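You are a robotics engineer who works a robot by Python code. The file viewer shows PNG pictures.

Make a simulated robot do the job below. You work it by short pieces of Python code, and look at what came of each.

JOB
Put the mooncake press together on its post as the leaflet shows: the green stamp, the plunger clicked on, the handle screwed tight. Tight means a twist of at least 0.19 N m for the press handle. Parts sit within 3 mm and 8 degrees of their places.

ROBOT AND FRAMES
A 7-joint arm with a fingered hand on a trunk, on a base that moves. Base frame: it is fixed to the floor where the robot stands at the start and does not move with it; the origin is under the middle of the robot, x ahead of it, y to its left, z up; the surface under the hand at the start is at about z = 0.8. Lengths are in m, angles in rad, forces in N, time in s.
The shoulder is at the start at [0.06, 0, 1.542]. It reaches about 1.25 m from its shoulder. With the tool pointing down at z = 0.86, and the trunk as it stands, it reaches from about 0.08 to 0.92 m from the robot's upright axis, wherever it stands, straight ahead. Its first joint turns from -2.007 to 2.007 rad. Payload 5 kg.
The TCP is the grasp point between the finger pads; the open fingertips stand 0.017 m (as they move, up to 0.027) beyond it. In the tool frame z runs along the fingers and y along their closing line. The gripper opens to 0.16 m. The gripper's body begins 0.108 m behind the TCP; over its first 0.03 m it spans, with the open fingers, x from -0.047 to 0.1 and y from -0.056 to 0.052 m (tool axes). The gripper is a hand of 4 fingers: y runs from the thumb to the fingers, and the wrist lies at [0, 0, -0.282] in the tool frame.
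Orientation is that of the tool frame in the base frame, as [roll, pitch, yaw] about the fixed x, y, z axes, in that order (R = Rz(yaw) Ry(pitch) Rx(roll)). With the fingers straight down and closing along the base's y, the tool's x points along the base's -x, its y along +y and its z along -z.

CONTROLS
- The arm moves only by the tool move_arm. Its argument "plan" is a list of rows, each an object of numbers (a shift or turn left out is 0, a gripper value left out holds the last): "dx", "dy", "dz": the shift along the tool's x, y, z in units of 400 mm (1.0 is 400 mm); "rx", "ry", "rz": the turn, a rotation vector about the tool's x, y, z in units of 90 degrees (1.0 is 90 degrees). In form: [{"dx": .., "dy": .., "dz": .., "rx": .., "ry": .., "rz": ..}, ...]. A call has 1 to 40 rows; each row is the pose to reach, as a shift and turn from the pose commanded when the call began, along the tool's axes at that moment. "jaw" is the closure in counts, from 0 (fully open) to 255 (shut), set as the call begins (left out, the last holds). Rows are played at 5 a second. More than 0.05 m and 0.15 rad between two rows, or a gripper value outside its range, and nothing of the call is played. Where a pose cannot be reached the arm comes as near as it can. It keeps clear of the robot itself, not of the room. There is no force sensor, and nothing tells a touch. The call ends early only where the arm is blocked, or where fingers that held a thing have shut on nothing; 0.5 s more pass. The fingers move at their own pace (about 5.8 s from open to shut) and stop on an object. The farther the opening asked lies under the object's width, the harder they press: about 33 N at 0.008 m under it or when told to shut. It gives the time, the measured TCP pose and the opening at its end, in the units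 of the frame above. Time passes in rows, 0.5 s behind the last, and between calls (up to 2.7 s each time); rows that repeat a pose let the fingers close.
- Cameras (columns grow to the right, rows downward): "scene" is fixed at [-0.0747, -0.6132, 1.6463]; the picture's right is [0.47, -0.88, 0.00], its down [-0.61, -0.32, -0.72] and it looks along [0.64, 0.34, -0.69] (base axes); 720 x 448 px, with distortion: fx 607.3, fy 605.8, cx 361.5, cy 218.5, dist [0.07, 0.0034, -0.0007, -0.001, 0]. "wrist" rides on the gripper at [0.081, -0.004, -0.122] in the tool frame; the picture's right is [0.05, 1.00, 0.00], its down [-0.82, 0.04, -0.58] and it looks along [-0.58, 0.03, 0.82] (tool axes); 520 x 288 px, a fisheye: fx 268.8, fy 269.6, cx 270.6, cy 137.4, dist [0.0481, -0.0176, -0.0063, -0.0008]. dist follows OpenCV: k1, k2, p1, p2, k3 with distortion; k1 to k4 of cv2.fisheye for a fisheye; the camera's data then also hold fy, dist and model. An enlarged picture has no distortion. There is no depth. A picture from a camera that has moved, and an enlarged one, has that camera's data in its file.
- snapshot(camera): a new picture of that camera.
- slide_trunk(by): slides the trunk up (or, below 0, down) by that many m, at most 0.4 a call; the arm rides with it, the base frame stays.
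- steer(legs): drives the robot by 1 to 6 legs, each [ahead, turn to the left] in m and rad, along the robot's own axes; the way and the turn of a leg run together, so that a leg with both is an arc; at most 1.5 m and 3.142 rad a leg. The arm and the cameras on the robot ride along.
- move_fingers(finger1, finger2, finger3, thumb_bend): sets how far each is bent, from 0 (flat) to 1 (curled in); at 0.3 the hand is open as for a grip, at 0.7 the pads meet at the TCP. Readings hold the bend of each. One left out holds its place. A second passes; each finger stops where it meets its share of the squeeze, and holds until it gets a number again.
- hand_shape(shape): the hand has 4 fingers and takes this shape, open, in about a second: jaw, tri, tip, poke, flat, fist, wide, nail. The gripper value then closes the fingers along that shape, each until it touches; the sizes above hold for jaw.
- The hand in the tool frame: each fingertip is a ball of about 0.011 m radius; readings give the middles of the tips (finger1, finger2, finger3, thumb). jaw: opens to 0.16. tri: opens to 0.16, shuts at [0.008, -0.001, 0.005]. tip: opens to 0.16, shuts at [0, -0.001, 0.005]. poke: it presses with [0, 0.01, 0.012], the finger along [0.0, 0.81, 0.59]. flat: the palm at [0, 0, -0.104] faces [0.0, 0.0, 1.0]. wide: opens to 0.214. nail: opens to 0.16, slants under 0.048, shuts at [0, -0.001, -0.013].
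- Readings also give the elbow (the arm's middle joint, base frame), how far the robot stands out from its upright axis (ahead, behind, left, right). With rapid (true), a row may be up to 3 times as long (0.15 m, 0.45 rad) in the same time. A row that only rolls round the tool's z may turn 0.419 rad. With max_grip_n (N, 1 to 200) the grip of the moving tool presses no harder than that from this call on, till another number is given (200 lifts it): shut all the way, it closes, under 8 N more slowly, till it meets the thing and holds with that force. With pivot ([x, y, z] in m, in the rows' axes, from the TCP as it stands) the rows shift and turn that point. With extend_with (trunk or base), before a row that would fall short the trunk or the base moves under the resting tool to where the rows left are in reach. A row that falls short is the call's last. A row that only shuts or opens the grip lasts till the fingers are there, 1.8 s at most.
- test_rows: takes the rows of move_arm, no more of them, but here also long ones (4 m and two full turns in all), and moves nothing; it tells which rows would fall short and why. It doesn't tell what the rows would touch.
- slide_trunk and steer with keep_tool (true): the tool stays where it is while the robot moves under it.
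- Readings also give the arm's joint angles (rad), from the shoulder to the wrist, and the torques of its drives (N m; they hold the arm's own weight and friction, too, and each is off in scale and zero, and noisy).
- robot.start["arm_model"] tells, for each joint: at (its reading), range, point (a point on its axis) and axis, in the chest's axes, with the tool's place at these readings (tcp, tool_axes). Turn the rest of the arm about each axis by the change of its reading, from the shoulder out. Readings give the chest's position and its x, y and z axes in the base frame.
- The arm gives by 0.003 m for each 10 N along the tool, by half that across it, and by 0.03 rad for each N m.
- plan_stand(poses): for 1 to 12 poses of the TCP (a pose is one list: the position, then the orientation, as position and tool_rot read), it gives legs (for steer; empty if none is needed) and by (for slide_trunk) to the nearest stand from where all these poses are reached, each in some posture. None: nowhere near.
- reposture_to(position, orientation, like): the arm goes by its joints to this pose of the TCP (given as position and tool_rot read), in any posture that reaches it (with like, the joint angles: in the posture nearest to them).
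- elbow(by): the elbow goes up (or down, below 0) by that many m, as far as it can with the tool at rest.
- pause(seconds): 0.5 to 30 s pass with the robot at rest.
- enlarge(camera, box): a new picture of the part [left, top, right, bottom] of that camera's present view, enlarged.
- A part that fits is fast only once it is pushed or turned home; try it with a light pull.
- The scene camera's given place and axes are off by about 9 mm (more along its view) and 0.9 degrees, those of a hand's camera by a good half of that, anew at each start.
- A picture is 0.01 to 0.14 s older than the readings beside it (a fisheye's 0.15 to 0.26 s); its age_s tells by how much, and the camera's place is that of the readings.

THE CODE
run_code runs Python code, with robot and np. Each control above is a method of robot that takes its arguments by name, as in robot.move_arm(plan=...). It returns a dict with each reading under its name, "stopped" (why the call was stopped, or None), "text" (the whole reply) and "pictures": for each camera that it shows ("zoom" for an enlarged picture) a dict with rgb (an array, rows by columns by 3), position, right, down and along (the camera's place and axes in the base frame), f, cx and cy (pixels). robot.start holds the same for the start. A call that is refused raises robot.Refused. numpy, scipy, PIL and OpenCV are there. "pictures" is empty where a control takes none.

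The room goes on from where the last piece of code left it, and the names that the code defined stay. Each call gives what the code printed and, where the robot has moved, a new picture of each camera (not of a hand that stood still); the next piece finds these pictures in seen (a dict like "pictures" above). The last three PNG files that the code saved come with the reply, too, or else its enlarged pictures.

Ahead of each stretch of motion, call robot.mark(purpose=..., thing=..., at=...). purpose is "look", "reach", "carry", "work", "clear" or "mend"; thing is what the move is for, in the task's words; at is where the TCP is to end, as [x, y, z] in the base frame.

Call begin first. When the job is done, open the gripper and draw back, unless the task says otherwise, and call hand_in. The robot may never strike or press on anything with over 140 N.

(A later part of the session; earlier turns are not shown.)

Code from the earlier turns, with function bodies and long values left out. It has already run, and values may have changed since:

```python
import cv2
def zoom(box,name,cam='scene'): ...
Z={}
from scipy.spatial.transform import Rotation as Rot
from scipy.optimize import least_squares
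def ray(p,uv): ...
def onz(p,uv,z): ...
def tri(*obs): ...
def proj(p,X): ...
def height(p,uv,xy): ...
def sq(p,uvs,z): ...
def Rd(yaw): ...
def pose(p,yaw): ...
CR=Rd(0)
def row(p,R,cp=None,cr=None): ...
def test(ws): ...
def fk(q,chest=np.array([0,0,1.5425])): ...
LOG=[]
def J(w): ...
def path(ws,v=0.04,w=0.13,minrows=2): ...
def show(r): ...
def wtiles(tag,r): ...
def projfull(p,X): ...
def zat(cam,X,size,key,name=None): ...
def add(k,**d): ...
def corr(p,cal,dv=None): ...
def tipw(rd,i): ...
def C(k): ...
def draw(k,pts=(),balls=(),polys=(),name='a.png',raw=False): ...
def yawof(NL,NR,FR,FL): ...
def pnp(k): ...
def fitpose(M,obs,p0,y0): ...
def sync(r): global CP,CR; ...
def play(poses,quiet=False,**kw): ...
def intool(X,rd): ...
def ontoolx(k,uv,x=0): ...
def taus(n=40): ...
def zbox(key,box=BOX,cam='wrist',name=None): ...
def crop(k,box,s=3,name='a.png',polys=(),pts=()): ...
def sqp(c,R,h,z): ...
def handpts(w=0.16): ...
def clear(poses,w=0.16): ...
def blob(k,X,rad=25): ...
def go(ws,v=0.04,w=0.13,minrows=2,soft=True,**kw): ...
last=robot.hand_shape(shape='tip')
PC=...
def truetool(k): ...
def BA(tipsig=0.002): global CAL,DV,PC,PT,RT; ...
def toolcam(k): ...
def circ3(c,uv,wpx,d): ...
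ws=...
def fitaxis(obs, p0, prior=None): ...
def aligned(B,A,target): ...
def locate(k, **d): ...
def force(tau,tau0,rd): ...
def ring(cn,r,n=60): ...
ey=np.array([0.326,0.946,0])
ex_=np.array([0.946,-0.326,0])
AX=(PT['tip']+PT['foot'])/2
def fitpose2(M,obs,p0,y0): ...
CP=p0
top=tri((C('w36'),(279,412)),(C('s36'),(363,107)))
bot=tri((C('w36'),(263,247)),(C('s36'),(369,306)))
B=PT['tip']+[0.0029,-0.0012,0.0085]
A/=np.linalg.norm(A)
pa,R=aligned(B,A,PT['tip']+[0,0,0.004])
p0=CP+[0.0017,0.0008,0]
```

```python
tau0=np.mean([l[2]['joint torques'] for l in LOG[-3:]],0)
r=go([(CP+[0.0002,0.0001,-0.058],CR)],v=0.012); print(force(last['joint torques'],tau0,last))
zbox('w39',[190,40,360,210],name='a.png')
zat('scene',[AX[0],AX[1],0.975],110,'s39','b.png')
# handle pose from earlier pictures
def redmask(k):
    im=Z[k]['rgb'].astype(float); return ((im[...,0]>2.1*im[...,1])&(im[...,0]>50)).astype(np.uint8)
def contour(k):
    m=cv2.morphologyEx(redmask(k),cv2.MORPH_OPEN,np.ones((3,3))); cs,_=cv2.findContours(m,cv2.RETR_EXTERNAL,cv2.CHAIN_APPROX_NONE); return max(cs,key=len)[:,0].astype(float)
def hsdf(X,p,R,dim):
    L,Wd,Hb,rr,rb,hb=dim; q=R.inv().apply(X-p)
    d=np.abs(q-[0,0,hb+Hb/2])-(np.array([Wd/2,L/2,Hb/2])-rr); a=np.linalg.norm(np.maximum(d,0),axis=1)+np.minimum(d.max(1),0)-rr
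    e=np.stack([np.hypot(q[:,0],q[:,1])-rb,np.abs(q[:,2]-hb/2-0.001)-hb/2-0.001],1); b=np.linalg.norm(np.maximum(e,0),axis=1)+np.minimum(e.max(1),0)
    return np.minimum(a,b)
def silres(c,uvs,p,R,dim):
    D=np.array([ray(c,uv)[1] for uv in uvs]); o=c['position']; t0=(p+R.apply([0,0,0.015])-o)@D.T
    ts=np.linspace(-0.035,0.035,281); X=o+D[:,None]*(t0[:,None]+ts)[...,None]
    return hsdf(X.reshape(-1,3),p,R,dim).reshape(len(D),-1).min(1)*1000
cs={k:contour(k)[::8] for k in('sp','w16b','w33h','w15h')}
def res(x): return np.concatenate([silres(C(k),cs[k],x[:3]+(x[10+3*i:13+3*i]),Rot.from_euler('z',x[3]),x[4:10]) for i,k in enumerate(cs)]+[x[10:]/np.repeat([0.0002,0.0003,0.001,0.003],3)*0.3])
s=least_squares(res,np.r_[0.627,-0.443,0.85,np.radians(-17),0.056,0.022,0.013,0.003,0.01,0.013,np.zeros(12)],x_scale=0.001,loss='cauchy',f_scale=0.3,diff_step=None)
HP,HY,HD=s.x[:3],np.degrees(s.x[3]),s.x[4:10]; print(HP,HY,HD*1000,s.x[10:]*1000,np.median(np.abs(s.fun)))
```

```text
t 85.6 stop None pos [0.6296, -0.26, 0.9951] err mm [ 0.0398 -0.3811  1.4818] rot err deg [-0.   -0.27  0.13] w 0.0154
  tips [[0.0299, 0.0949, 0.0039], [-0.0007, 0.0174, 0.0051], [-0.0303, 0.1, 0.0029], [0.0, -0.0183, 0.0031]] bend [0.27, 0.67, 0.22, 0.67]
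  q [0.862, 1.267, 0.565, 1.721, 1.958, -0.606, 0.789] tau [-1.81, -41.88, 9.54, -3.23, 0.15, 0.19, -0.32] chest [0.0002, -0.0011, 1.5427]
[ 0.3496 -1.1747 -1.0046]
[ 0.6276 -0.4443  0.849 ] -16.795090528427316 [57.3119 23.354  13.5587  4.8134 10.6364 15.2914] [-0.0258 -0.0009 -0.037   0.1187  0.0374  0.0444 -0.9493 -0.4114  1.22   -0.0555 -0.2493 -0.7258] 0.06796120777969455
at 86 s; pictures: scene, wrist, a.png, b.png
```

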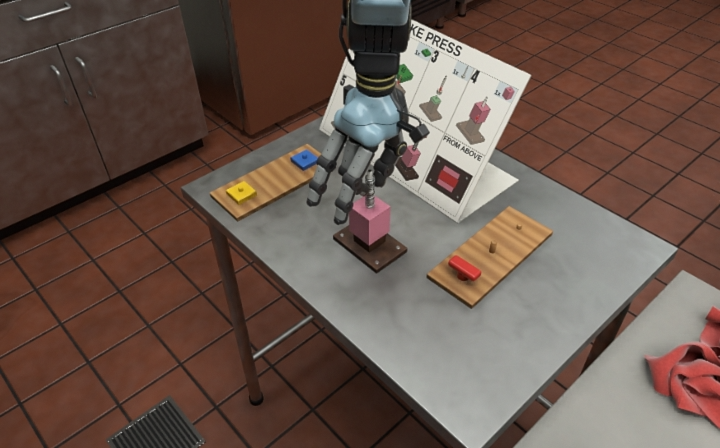

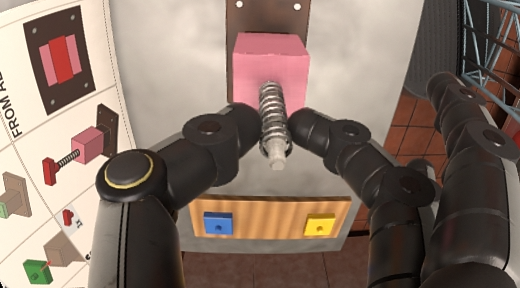

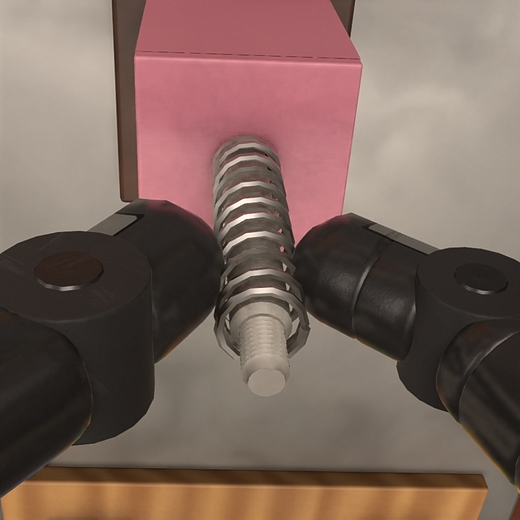

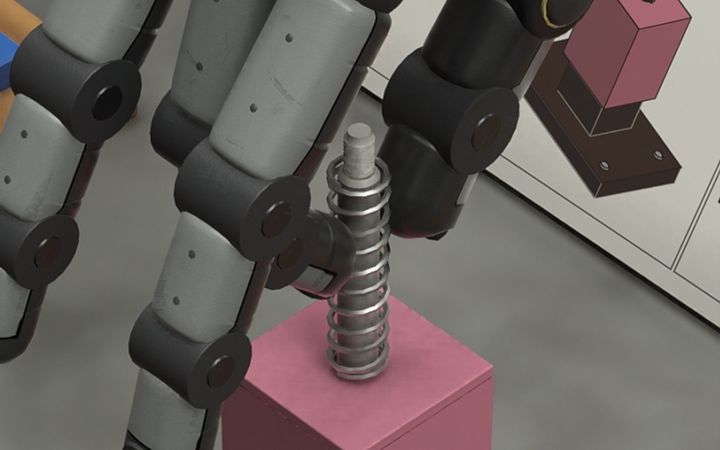

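```python
robot.mark(purpose='clear',thing='spring',at=list(CP-0.04*ey))
r=play([(CP+[0,0,-0.001],CR),(CP+[0,0,-0.001],CR)],jaw=J(0.072),quiet=True); print(r['grip_width'])
assert r['grip_width']>0.028
hy2=180+HY
robot.mark(purpose='reach',thing='handle',at=[HP[0],HP[1],0.876])
ws=[(CP-0.045*ey+[0,0,0.004],73),([HP[0]-0.01,HP[1]+0.06,0.975],115),([HP[0],HP[1],0.915],hy2)]
print(clear(path(ws),0.07))
r=go(ws,v=0.025,w=0.14)
zat('wrist',HP+[0,0,0.02],140,'w40','a.png')
zat('scene',[AX[0],AX[1],0.965],120,'s40','b.png')
zat('wrist',PT['sFR']+[-0.02,0.02,0.02],120,'w40p','c.png')
```

```text
0.0184
Traceback (most recent call last):
  File "code73", line 4, in <module>
    assert r['grip_width']>0.028
           ^^^^^^^^^^^^^^^^^^^^^
AssertionError
at 86 s; pictures: scene, wrist
```

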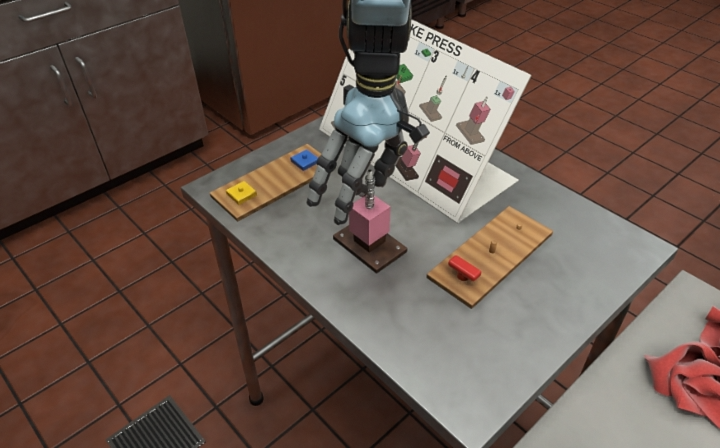

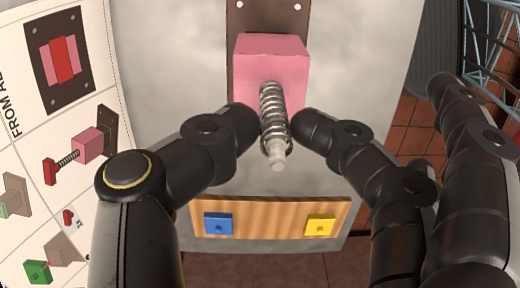

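```python
hy2=180+HY
robot.mark(purpose='reach',thing='handle',at=[HP[0],HP[1],0.876])
ws=[(CP-0.045*ey+[0,0,0.004],73),([HP[0]-0.01,HP[1]+0.06,0.975],115),([HP[0],HP[1],0.915],hy2)]
P=path(ws,0.025,0.14); print(clear(P,0.07))
P=[(CP-0.0003*ey,CR),(CP-0.001*ey,CR)]+P+[P[-1]]
r=play(P)
zat('wrist',HP+[0,0,0.02],140,'w40','a.png')
zat('scene',[AX[0],AX[1],0.965],120,'s40','b.png')
zat('wrist',PT['sFR']+[-0.02,0.02,0.02],120,'w40p','c.png')
```

```text
[0.166 0.168 0.165 0.158 0.152 0.147 0.142 0.139 0.137 0.135 0.133 0.131 0.129 0.126 0.123]
t 90.3 stop None pos [0.6291, -0.4435, 0.9149] err mm [ 1.4575  0.8049 -0.1   ] rot err deg [-0.14 -0.14  0.06] w 0.0717
  tips [[0.0302, 0.1224, -0.0133], [0.0001, 0.0459, 0.0058], [-0.0299, 0.1245, -0.0146], [0.0, -0.0492, 0.0037]] bend [0.02, 0.52, 0.01, 0.52]
  q [1.136, 1.55, 0.742, 1.368, 1.81, -0.766, -1.157] tau [-0.41, -45.41, 13.01, -4.07, -0.18, 0.24, -0.38] chest [0.0005, -0.001, 1.5427]
at 90 s; pictures: scene, wrist, a.png, b.png, c.png
```

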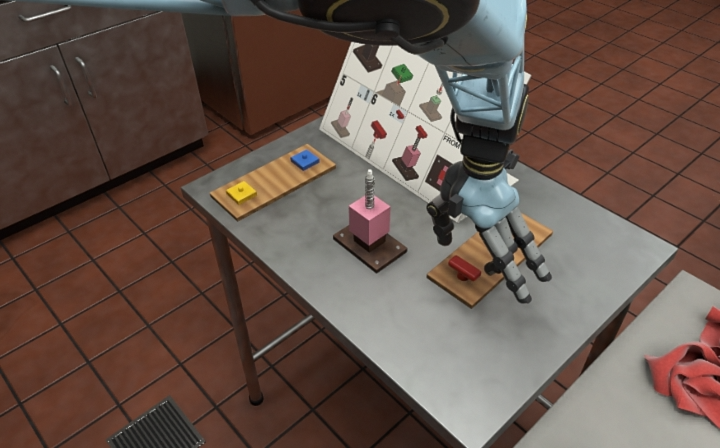

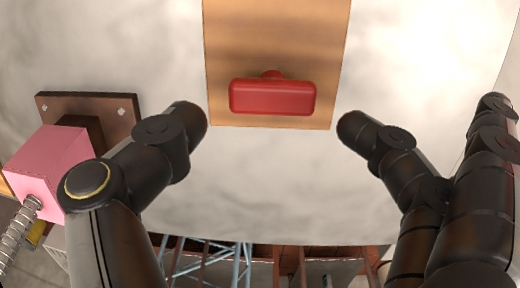

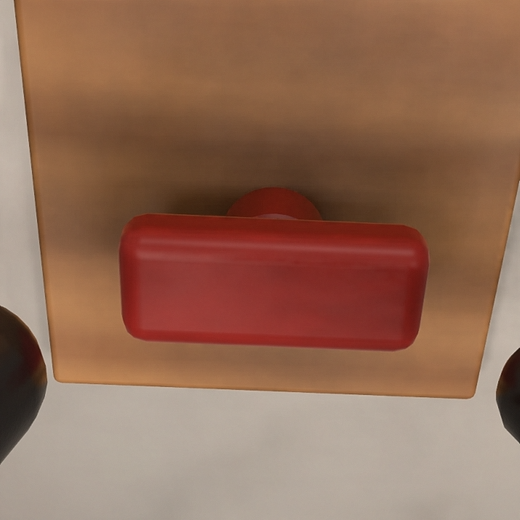

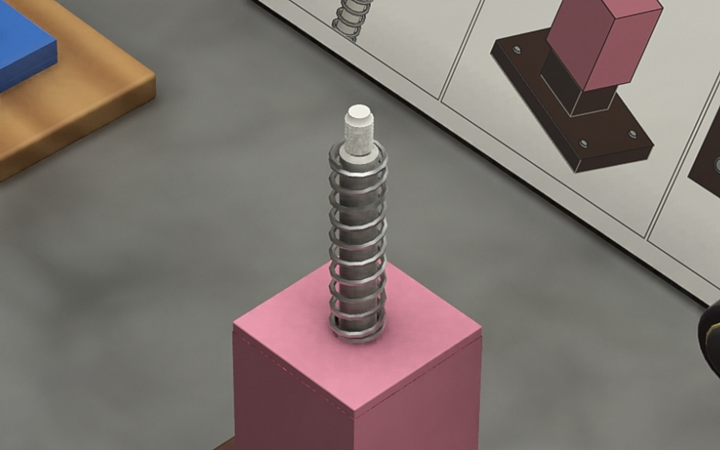

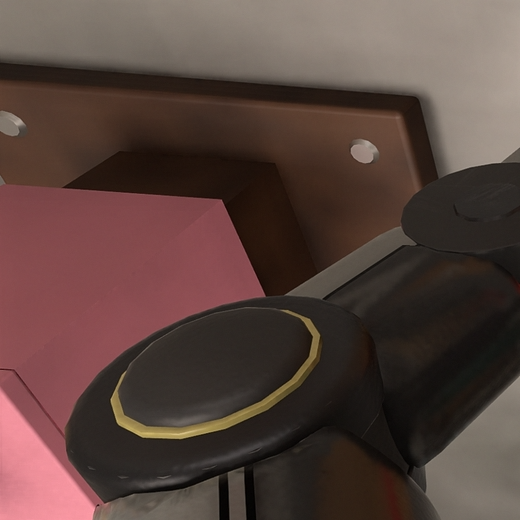

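```python
keep={k:PT[k] for k in('H0','SH','HNR','HFR','HFL','HNL')}
add('w40p',sFR=(361,152),sFL=(7,124))
BA(); PT.update(keep); print(PT['tip'],PC)
cs={k:contour(k)[::8] for k in('sp','w16b','w33h','w40')}
def res(x): return np.concatenate([silres(C(k),cs[k],x[:3]+(x[10+3*i:13+3*i]),Rot.from_euler('z',x[3]),x[4:10]) for i,k in enumerate(cs)]+[x[10:]/np.repeat([0.0002,0.0003,0.001,0.0004],3)*0.3])
s=least_squares(res,np.r_[HP,np.radians(HY),HD,np.zeros(12)],x_scale=0.001,loss='cauchy',f_scale=0.3)
HP,HY,HD=s.x[:3],np.degrees(s.x[3]),s.x[4:10]; print(HP,HY,HD*1000,s.x[10:]*1000,np.median(np.abs(s.fun)))
tp_,T=truetool('w40'); off=T.inv().apply(HP+s.x[19:22]+[0,0,HD[5]+HD[2]/2]-tp_); print('bar centre in tool',off,tp_-CP)
```

```text
cal [-0.0026 -0.0049  0.0125  0.0023  0.0003  0.0018 -0.0012 -0.0003  0.007   0.0041 -0.0035  0.0041] 
sd  [0.0021 0.0022 0.0025 0.0016 0.002  0.0019 0.0006 0.0006 0.001  0.0013 0.0015 0.0017] RT [0.0115 0.0115]
rms px 0.4223946391811968 []
dv {0.0: array([-0.3,  0.2, -0.4, -0. ,  1.7,  0.1]), 4.1: array([-1.5, -1.8, -0.7, -1.5, -1. , -0.2]), 6.8: array([-0.6, -0.9, -0.6, -0.8,  0.9,  0.1]), 8.2: array([-0.2, -0. , -0.7,  0.1,  0.3,  0.8]), 28.2: array([-0.4,  1.6,  2.6,  0.6, -0.3,  1.4]), 33.4: array([ 0.3, -0.4, -4.9, -0.6, -0.5, -0.8]), 38.0: array([-0.1,  0.1,  0. ,  2.1,  2.8, -0.8]), 46.2: array([ 0. , -0.3, -0.6, -0. ,  0.3, -0.5]), 54.4: array([ 0.8, -0. , -0.1, -0.4, -0.6,  0.4]), 56.7: array([ 0.1,  0. ,  0.1, -0. ,  0.6, -0.2]), 90.3: array([ 0.1, -0.1,  0.8,  1.6, -0.4, -0.5])}
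[ 0.6286 -0.2594  1.0178] [ 0.629  -0.2598  0.9068]
[ 0.6275 -0.4445  0.8494] -16.722645326355117 [57.3105 23.4236 13.5429  4.8265 10.7105 15.2621] [-0.0596  0.0317 -0.0663  0.1296  0.0665  0.0114 -0.9699 -0.3201  1.1655  1.4215 -0.5539  0.9923] 0.0589872779834244
bar centre in tool [-0.0011 -0.0007  0.0435] [ 0.002  -0.0016  0.0009]
at 90 s; pictures: none, as the robot has not moved
```

```python
t=CP+CR.apply([-0.0011,-0.0005,0.039])
r=go([(t,hy2)],v=0.015,soft=False,quiet=True)
r=play([(CP,CR)],jaw=255,max_grip_n=14)
zbox('w41',[190,40,360,210],name='a.png')
zat('scene',HP+[0,0,0.025],120,'s41','b.png')
def fith(cams,p0,R0,step=6,prior=0.1):
    cs={k:contour(k)[::step] for k in cams}
    def res(x): return np.concatenate([silres(c,cs[k],x[:3],Rot.from_rotvec(x[3:])*R0,HD) for k,c in cams.items()]+[x[3:]/prior*0.3])
    x=np.r_[p0,0,0,0]
    for fs in(1.0,0.2): s=least_squares(res,x,x_scale=[.001]*3+[.02]*3,loss='cauchy',f_scale=fs); x=s.x
    return x[:3],Rot.from_rotvec(x[3:])*R0,np.median(np.abs(s.fun))
RH0=Rot.from_euler('y',180,degrees=True)
hp,hR,e=fith({'w41':toolcam('w41')},np.array([0,0,0.027]),RH0); print(hp,np.degrees((hR*RH0.inv()).as_rotvec()),e, hp+hR.apply([0,0,0.022]))
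```

```text
t 93.3 stop None pos [0.6266, -0.4443, 0.8756] err mm [-0.1339 -0.7916 -0.4   ] rot err deg [-0.21 -0.18  0.01] w 0.0525
  tips [[0.0302, 0.1074, -0.0011], [-0.0004, 0.0355, 0.0061], [-0.03, 0.1105, -0.0029], [0.0, -0.0391, 0.0037]] bend [0.16, 0.57, 0.14, 0.57]
  q [1.119, 1.611, 0.723, 1.311, 1.792, -0.744, -1.164] tau [-1.69, -45.16, 13.14, -2.82, -0.13, 0.39, -0.41] chest [0.0003, -0.0012, 1.5427]
[ 0.0007 -0.0009  0.0252] [ 0.7215 -0.3007  0.1439] 0.060270975727289185 [ 0.0008 -0.0006  0.0032]
at 93 s; pictures: scene, wrist, a.png, b.png
```

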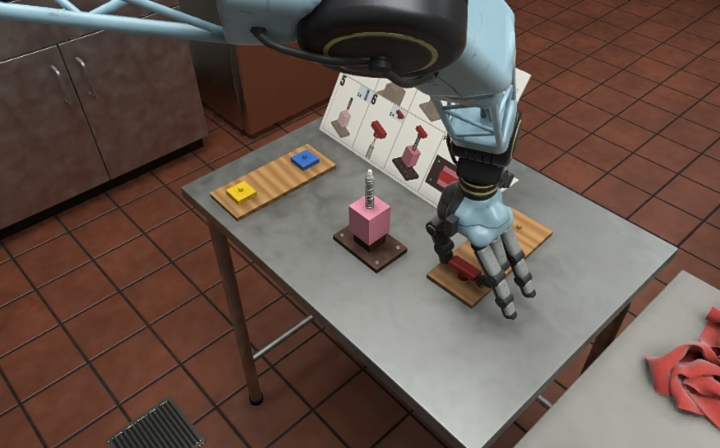

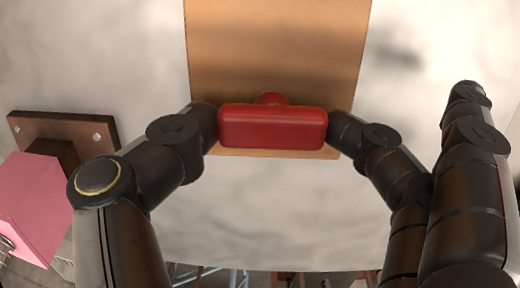

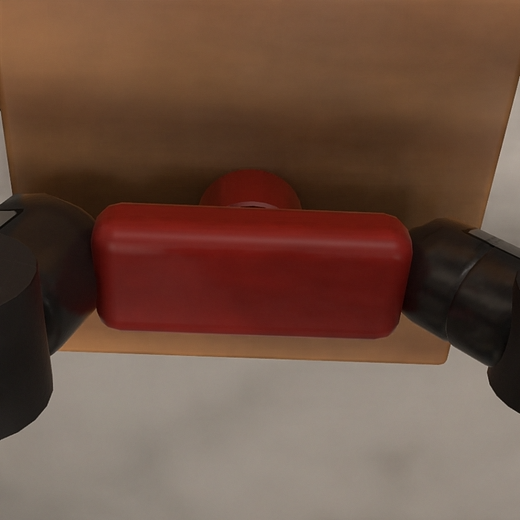

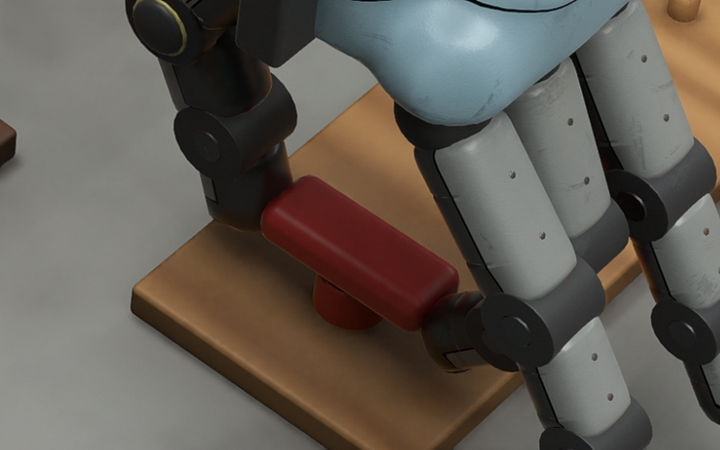

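```python
AX=(PT['tip']+PT['foot'])/2; ty=161
tp=AX-Rd(ty).apply([0.0003,-0.0009,0])
robot.mark(purpose='carry',thing='handle',at=[tp[0],tp[1],1.04])
p0=CP.copy()
lift=[(p0+[0,0,z],CR) for z in(0.004,0.013)]
CP=lift[-1][0]
P=path([(p0+[0,0,0.05],hy2),([p0[0],p0[1]+0.035,1.025],ty),([tp[0],tp[1]-0.07,1.066],ty),([tp[0],tp[1]-0.01,1.062],ty),([tp[0],tp[1],1.048],ty)],v=0.028)
CP=p0
P=lift+P[1:]+[P[-1],P[-1]]
r=play(P)
zbox('w42',[190,0,360,170],name='a.png')
zat('scene',PT['tip']+[0,0,0.01],100,'s42','b.png')
```

```text
t 96.7 stop None pos [0.6281, -0.2618, 1.0492] err mm [ 0.0714 -1.6262  1.2   ] rot err deg [-0.11 -0.21 -0.02] w 0.0524
  tips [[0.0303, 0.0961, 0.0043], [-0.0004, 0.0355, 0.0061], [-0.0292, 0.097, 0.0034], [0.0, -0.0391, 0.0037]] bend [0.26, 0.57, 0.24, 0.57]
  q [1.026, 1.265, 0.777, 1.817, 1.754, -0.747, -0.658] tau [-1.69, -40.28, 13.45, -1.19, 0.05, 0.19, -0.54] chest [0.0001, -0.0011, 1.5427]
at 97 s; pictures: scene, wrist, a.png, b.png
```

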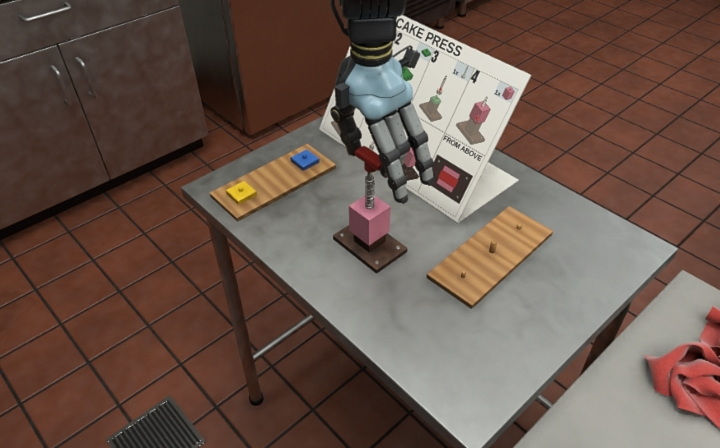

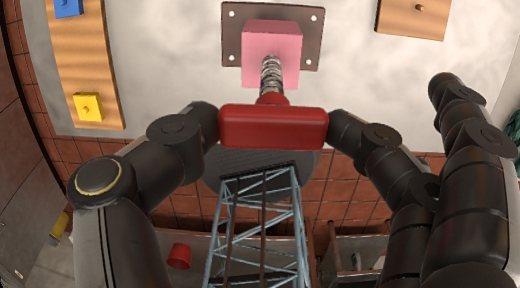

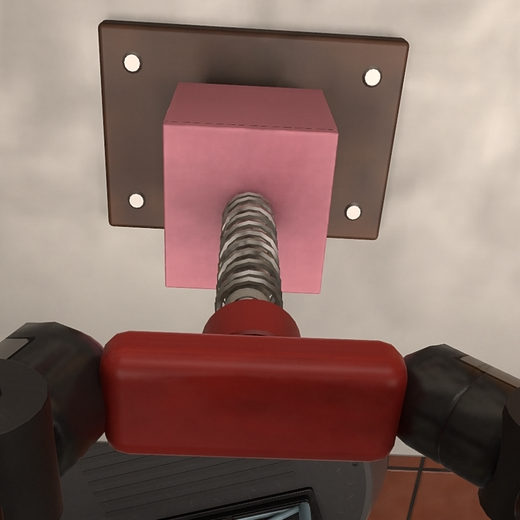

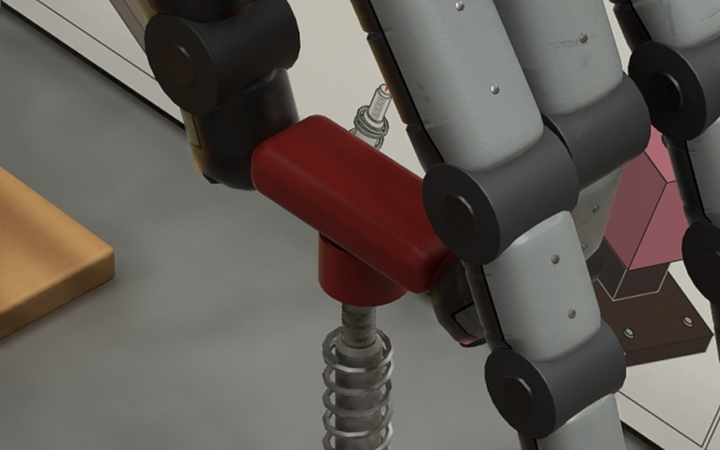

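```python
add('w42',sFL=(132,63),sFR=(372.5,77.5),sNL=(136.5,201),sNR=(353.5,212.5))
BA(); PT.update(keep); AX=(PT['tip']+PT['foot'])/2; print(PT['tip'],proj(C('s40'),PT['tip']),proj(C('s42'),PT['tip']-[0,0,0.01]),proj(C('w42'),PT['tip']-[0,0,0.016]))
def redmask(k):
    im=Z[k]['rgb'].astype(float); return ((im[...,0]>2.0*im[...,1])&(im[...,0]>35)).astype(np.uint8)
Hp,HR,e=fith({'w42':C('w42'),'s42':C('s42')},PT['tip']+[0,0,0.005],Rot.from_euler('z',-19,degrees=True))
print((Hp-PT['tip'])*1000,HR.as_euler('xyz',degrees=True),np.degrees(HR.apply([0,0,1])[:2]),e)
tp_,T=truetool('w42'); print('in tool',T.inv().apply(Hp-tp_),'vs cmd',CR.inv().apply(Hp-CP))
crop('s42',(240,100,470,400),3,'a.png',[ring(Hp,HD[4]),ring(PT['tip'],0.003),ring(PT['tip']-[0,0,0.0146],0.0055)])
crop('w42',(180,240,330,370),5,'b.png',[ring(Hp,HD[4]),ring(PT['tip'],0.003),ring(PT['tip']-[0,0,0.0146],0.0055)])
```

```text
cal [-0.0027 -0.0055  0.0129  0.0023  0.0004  0.002  -0.001  -0.0003  0.007   0.0044 -0.0033  0.004 ] 
sd  [0.0021 0.0022 0.0024 0.0016 0.0019 0.0019 0.0005 0.0005 0.001  0.0013 0.0014 0.0017] RT [0.0115 0.0115]
rms px 0.42328278859564805 []
dv {0.0: array([-0.2,  0.1, -0.3, -0. ,  1.3, -0.1]), 4.1: array([-1.4, -2. , -0.5, -1.5, -1.1, -0.2]), 6.8: array([-0.4, -0.9, -0.5, -0.8,  1. ,  0.2]), 8.2: array([-0.1, -0.1, -0.6,  0.1,  0.3,  0.8]), 28.2: array([-0.3,  1.4,  2.8,  0.7, -0.4,  1.4]), 33.4: array([ 0.4, -0.6, -4.6, -0.5, -0.7, -0.9]), 38.0: array([-0.1,  0.1,  0.1,  2.3,  3.1, -0.7]), 46.2: array([-0.1, -0.3, -0.4, -0.1,  0.5, -0.5]), 54.4: array([ 0.8, -0. , -0. , -0.5, -0.5,  0.4]), 56.7: array([-0. ,  0.1,  0.2, -0.1,  0.7, -0.2]), 90.3: array([-0.1, -0.3,  0.9,  1.5, -0.3, -0.5]), 96.7: array([ 0.4,  0.4, -0.7,  0.6, -0.6,  0.1])}
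[ 0.6285 -0.2596  1.018 ] [359.9487 111.9746] [359.6706 328.0447] [245.333  306.5903]
[ 0.6192 -1.7729  4.9296] [ -0.2429   1.0208 -18.2674] [ 1.0454 -0.0893] 0.1973737017746703
in tool [-0.0001 -0.0005  0.0259] vs cmd [0.0014 0.0008 0.0251]
at 97 s; pictures: a.png, b.png
```

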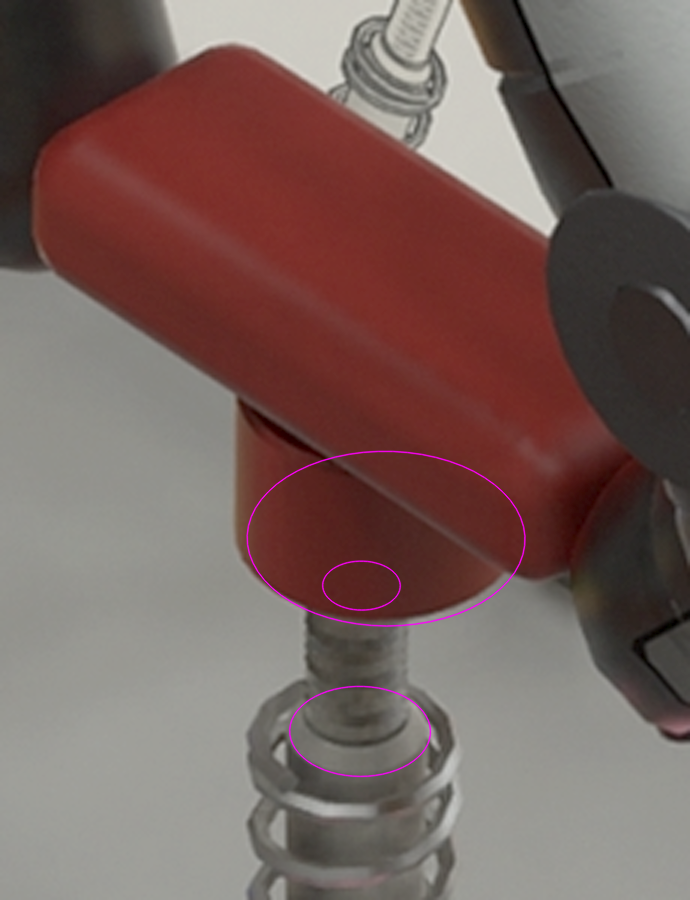

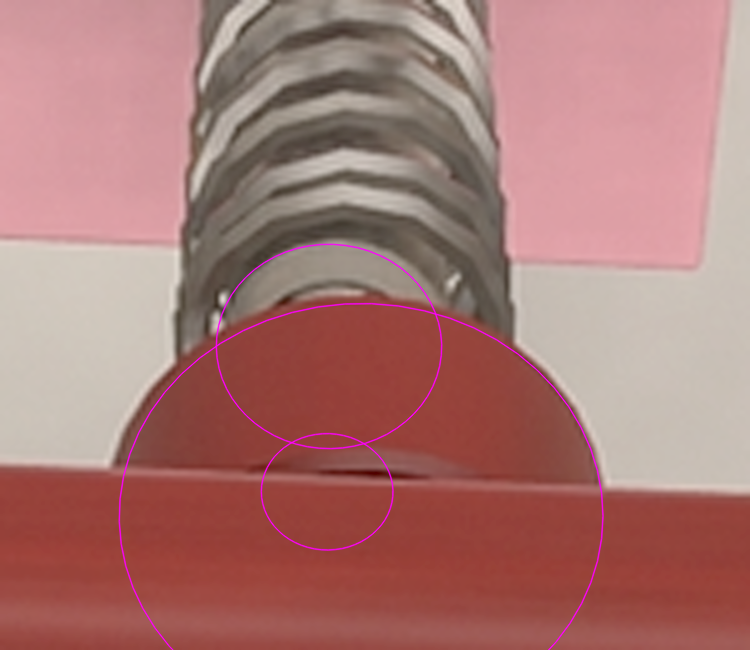

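```python
tau0=np.array(last['joint torques']); p0=CP+[-0.0007,0.0012,0]; ty=160.6
r=play([(p0+[0,0,-z],Rd(ty)) for z in(0.0015,0.004,0.006,0.0072,0.0075)])
print(force(last['joint torques'],tau0,last))
SB=[320,125,420,188]
def hlook(tag,yaw,a='a.png',b='b.png'):
    zbox('w'+tag,[190,0,360,170],name=a); zbox('s'+tag,SB,'scene',b)
hlook('43',ty)
crop('s43',(240,100,470,400),3,'c.png')
```

```text
t 98.0 stop None pos [0.6273, -0.2601, 1.0395] err mm [-0.0286 -1.1262 -1.    ] rot err deg [ 0.05 -0.14 -0.02] w 0.0524
  tips [[0.0303, 0.0961, 0.0043], [-0.0004, 0.0355, 0.0061], [-0.0292, 0.097, 0.0034], [0.0, -0.0391, 0.0037]] bend [0.26, 0.57, 0.24, 0.57]
  q [1.021, 1.276, 0.768, 1.812, 1.745, -0.738, -0.644] tau [-1.71, -39.78, 14.18, -2.16, -0.21, 0.03, -0.27] chest [0.0002, -0.0011, 1.5427]
[-0.586   1.0574 -0.1728]
at 98 s; pictures: scene, wrist, a.png, b.png, c.png
```

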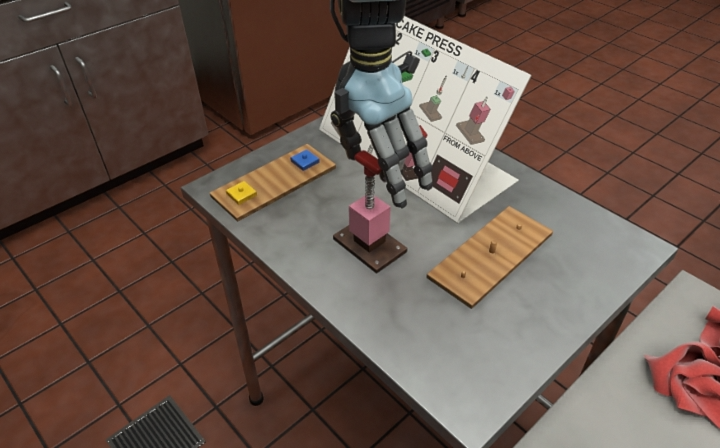

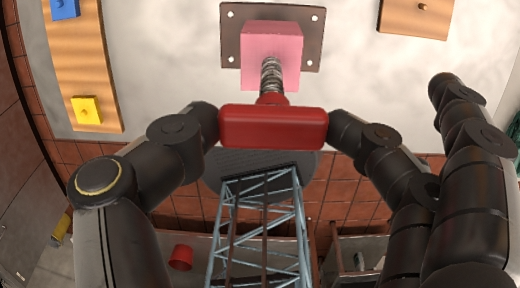

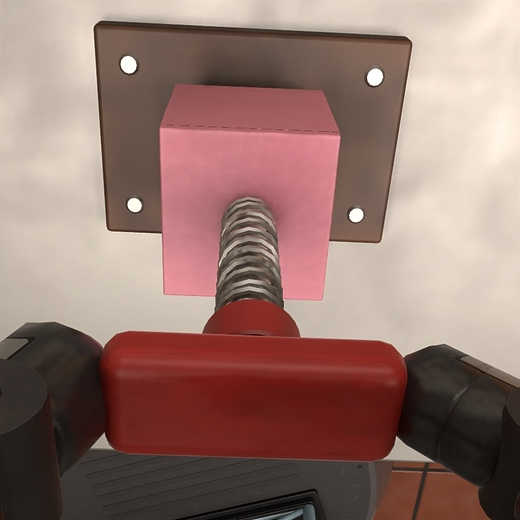

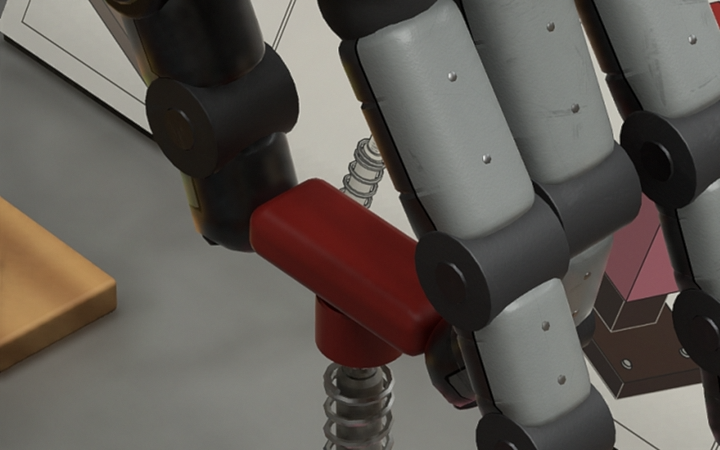

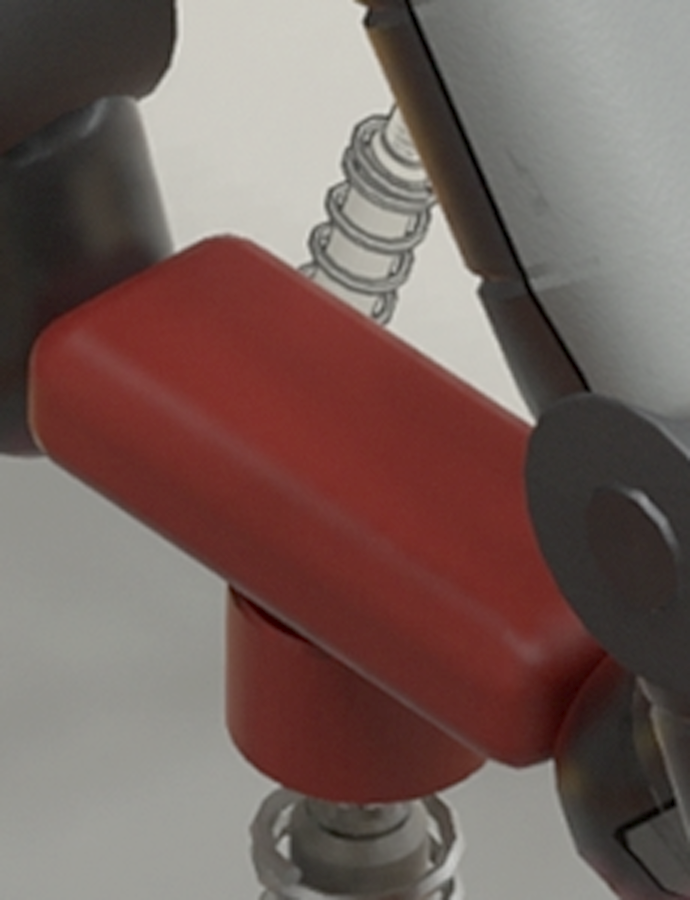

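```python
SB=[320,132,420,195]
def hfit(k,yaw,z0=1.01):
    cs=contour(k)[::5]; c=C(k)
    def res(x): return np.r_[silres(c,cs,x[:3],Rot.from_euler('z',x[3]),HD),(x[:2]-AX[:2])/0.0002]
    x=np.r_[AX[:2],z0,np.radians(yaw)]
    for fs in(1.0,0.2): s=least_squares(res,x,x_scale=[.001]*3+[.02],loss='cauchy',f_scale=fs); x=s.x
    print(k,'handle z below tip mm',round((PT['tip'][2]-x[2])*1000,2),'yaw',round(np.degrees(x[3]),1),'xy',((x[:2]-AX[:2])*1000).round(1),'res',np.median(np.abs(s.fun)).round(2)); return x
hfit('s43',ty,1.015)
p0=CP+[-0.0001,0.0003,0]
r=play([(p0+[0,0,-z],CR) for z in(0.0015,0.003,0.0045,0.005)])
print(force(last['joint torques'],tau0,last))
hlook('44',ty); hfit('s44',ty,1.012)
```

```text
s43 handle z below tip mm 4.07 yaw 158.5 xy [-0.  0.] res 0.37
t 99.1 stop None pos [0.6274, -0.2597, 1.0354] err mm [ 0.1714 -1.0262 -0.1   ] rot err deg [ 0.05 -0.14 -0.02] w 0.0524
  tips [[0.0303, 0.0961, 0.0043], [-0.0004, 0.0355, 0.0061], [-0.0292, 0.097, 0.0034], [0.0, -0.0391, 0.0037]] bend [0.26, 0.57, 0.24, 0.57]
  q [1.018, 1.283, 0.761, 1.808, 1.737, -0.733, -0.639] tau [-2.54, -40.92, 13.17, -2.48, -0.12, 0.2, -0.34] chest [0.0003, -0.0011, 1.5427]
[-0.8623  0.7793  0.0813]
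s44 handle z below tip mm 9.81 yaw 158.4 xy [0.  0.9] res 0.39
at 99 s; pictures: scene, wrist, a.png, b.png
```

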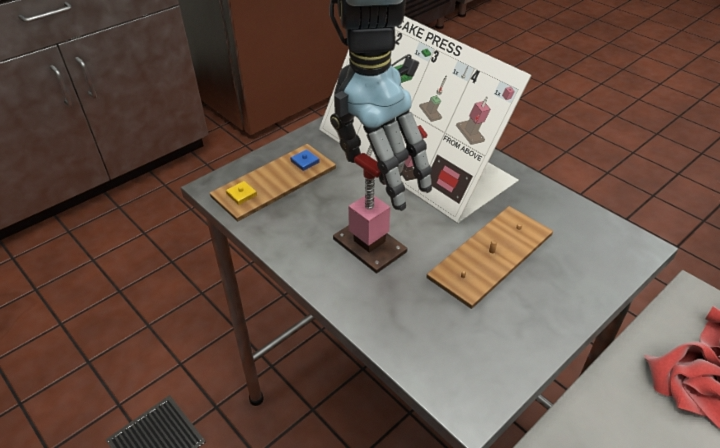

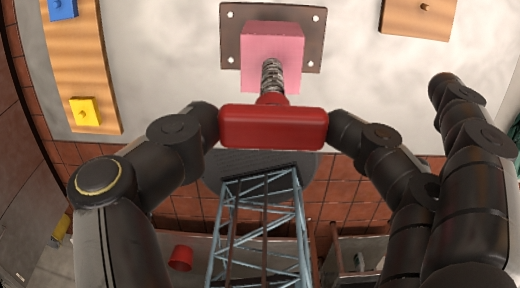

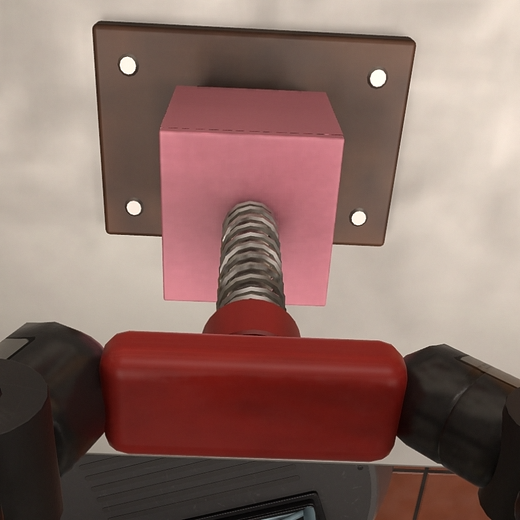

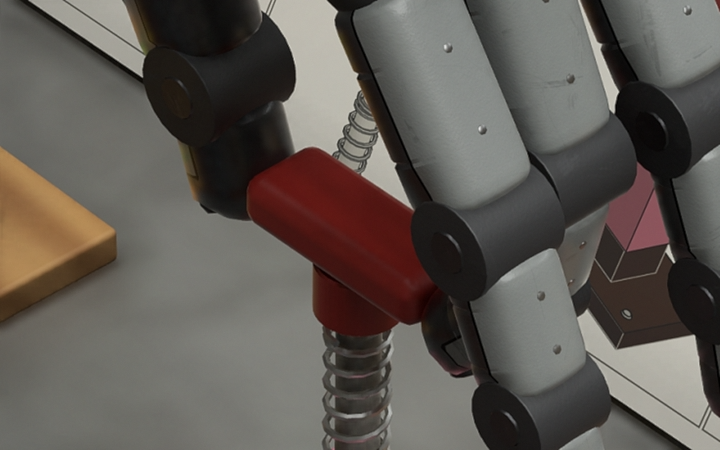

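```python
tau0=np.mean([l[2]['joint torques'] for l in LOG[-3:]],0)
p0=CP+[0,-0.0002,0]
r=play([(p0+[0,0,-z],CR) for z in(0.0015,0.003,0.0035)])
print(force(last['joint torques'],tau0,last))
hlook('45',ty)
def bossv(k):
    m=cv2.morphologyEx(redmask(k),cv2.MORPH_OPEN,np.ones((3,3))); v=np.mean([np.nonzero(m[:400,u])[0].max() for u in range(350,368)]); return round(v,1),'depth mm',round(7.7+(v-334)/3.37,1)
print(bossv('s44'),bossv('s45'))
```

```text
t 99.7 stop None pos [0.6273, -0.2586, 1.035] err mm [0.0714 0.2738 3.    ] rot err deg [-0.03 -0.17 -0.02] w 0.0524
  tips [[0.0303, 0.0961, 0.0043], [-0.0004, 0.0355, 0.0061], [-0.0292, 0.097, 0.0034], [0.0, -0.0391, 0.0037]] bend [0.26, 0.57, 0.24, 0.57]
  q [1.016, 1.285, 0.761, 1.806, 1.737, -0.733, -0.639] tau [-1.1, -38.4, 12.22, -1.68, -0.43, -0.06, -0.4] chest [-0.0001, -0.0009, 1.5428]
[-0.2062  1.3739  4.4017]
(np.float64(334.9), 'depth mm', np.float64(8.0)) (np.float64(334.0), 'depth mm', np.float64(7.7))
at 100 s; pictures: scene, wrist, a.png, b.png
```

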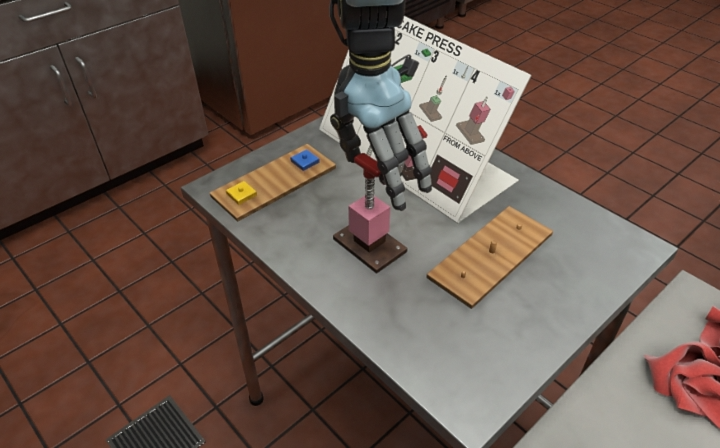

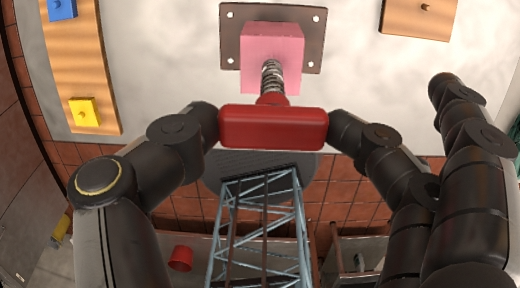

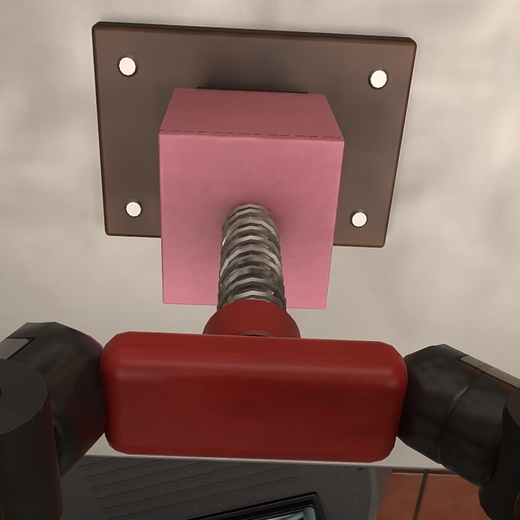

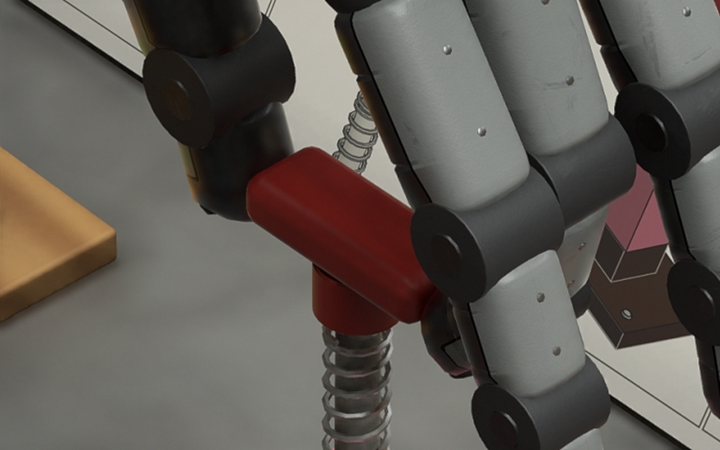

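```python
OFF=np.array([0,-0.0006,0]); AXC=CP+CR.apply(OFF)+[0.0002,-0.0002,0]; print(AXC)
def turn(dyaw,dz=0,step=15,**kw):
    global ty
    n=int(np.ceil(abs(dyaw)/step)); z0=CP[2]; P=[]
    for i in range(1,n+1):
        R=Rd(ty+dyaw*i/n); p=AXC-R.apply(OFF); p[2]=z0+dz*i/n; P.append((p,R))
    rows=[row(p,R) for p,R in P]
    for i,rw in enumerate(rows): rw.update(rx=0.,ry=0.,rz=float(-dyaw*(i+1)/n/90))
    r=robot.move_arm(plan=rows,**kw)
    ty+=dyaw; g=globals(); g['CP'],g['CR']=P[-1]; g['last']=r; LOG.append((P[-1][0],P[-1][1],{k:v for k,v in r.items() if k!='pictures'})); show(r)
    if r['stopped']: print(r['text'])
    print('F',force(r['joint torques'],tau0,r),r.get("joints allow a turn about the tool's z of")); return r
robot.mark(purpose='work',thing='handle',at=[AXC[0],AXC[1],1.029])
r=turn(-90,-0.0003)
hlook('46',ty); print(bossv('s46'))
zat('scene',[AX[0],AX[1],0.955],170,'s46b','c.png')
```

```text
[ 0.6276 -0.2585  1.032 ]
t 101.6 stop None pos [0.6281, -0.2585, 1.0352] err mm [ 1.0381 -0.1914  3.5   ] rot err deg [-0.03 -0.27  0.08] w 0.0524
  tips [[0.0303, 0.0961, 0.0043], [-0.0004, 0.0355, 0.0061], [-0.0292, 0.097, 0.0034], [0.0, -0.0391, 0.0037]] bend [0.26, 0.57, 0.24, 0.57]
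  q [0.916, 1.206, 0.623, 1.806, 1.871, -0.604, 0.88] tau [-1.63, -39.1, 8.76, -2.22, -0.06, -0.07, -0.27] chest [0.0, -0.0012, 1.5425]
F [0.5938 1.4077 6.0793] [2.793, -3.84]
(np.float64(337.4), 'depth mm', np.float64(8.7))
at 102 s; pictures: scene, wrist, a.png, b.png, c.png
```

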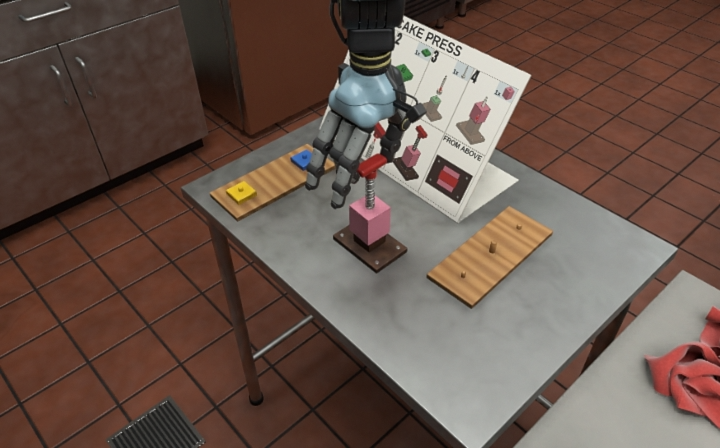

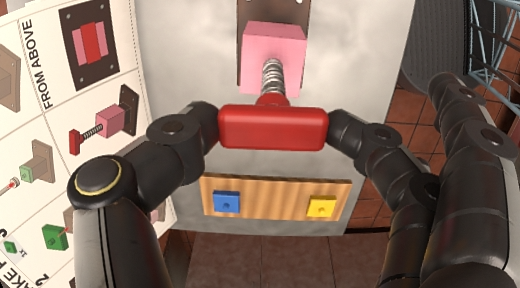

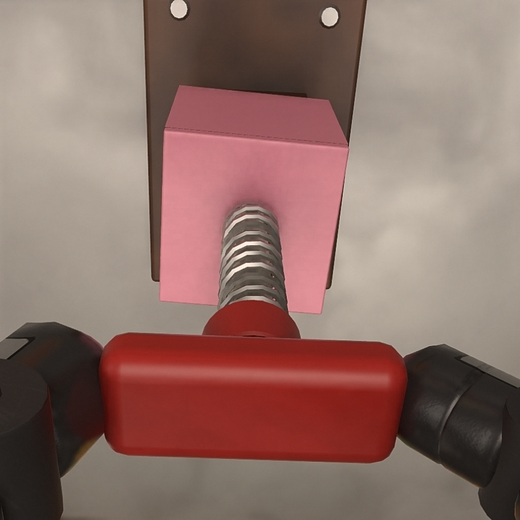

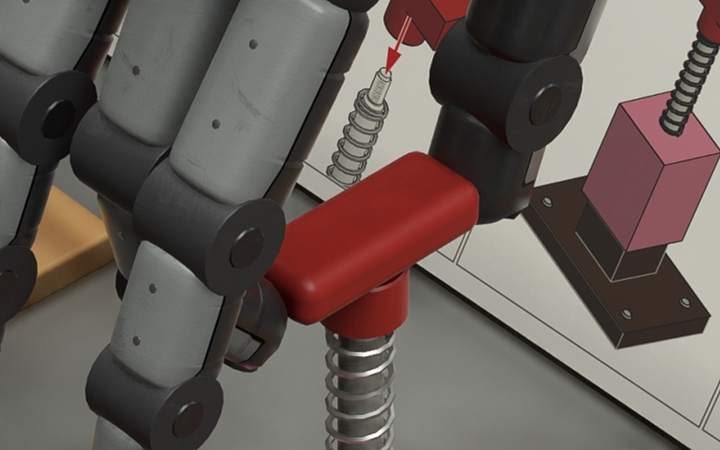

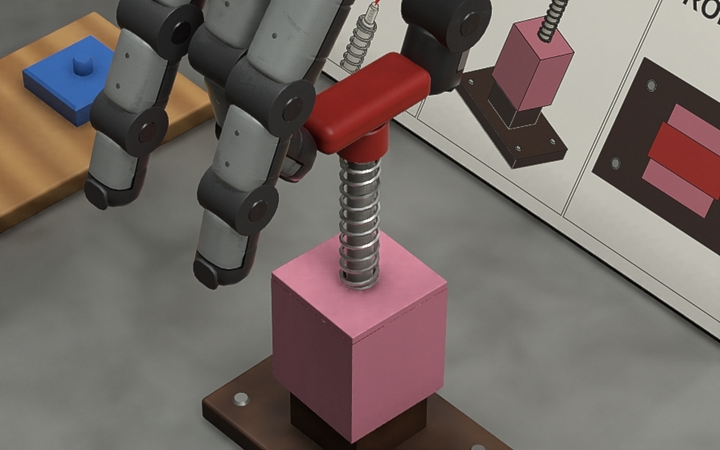

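```python
AXC+=[-0.0002,0.0003,0]
r=turn(-90,-0.0005)
hlook('47',ty); print(bossv('s47'))
zat('scene',[AX[0],AX[1],0.955],170,'s47b','c.png')
```

```text
t 103.5 stop None pos [0.627, -0.2588, 1.0344] err mm [-0.6272 -1.1581  3.2   ] rot err deg [-0.01 -0.3   0.  ] w 0.0524
  tips [[0.0303, 0.0961, 0.0043], [-0.0004, 0.0355, 0.0061], [-0.0292, 0.097, 0.0034], [0.0, -0.0391, 0.0037]] bend [0.26, 0.57, 0.24, 0.57]
  q [0.731, 1.112, 0.38, 1.808, 2.18, -0.414, 2.271] tau [-2.23, -38.84, 7.47, -1.82, -0.02, 0.16, -0.36] chest [-0.0004, 0.0007, 1.5419]
F [-0.0085  1.9385  7.0497] [1.222, -5.411]
(np.float64(338.3), 'depth mm', np.float64(9.0))
at 103 s; pictures: scene, wrist, a.png, b.png, c.png
```

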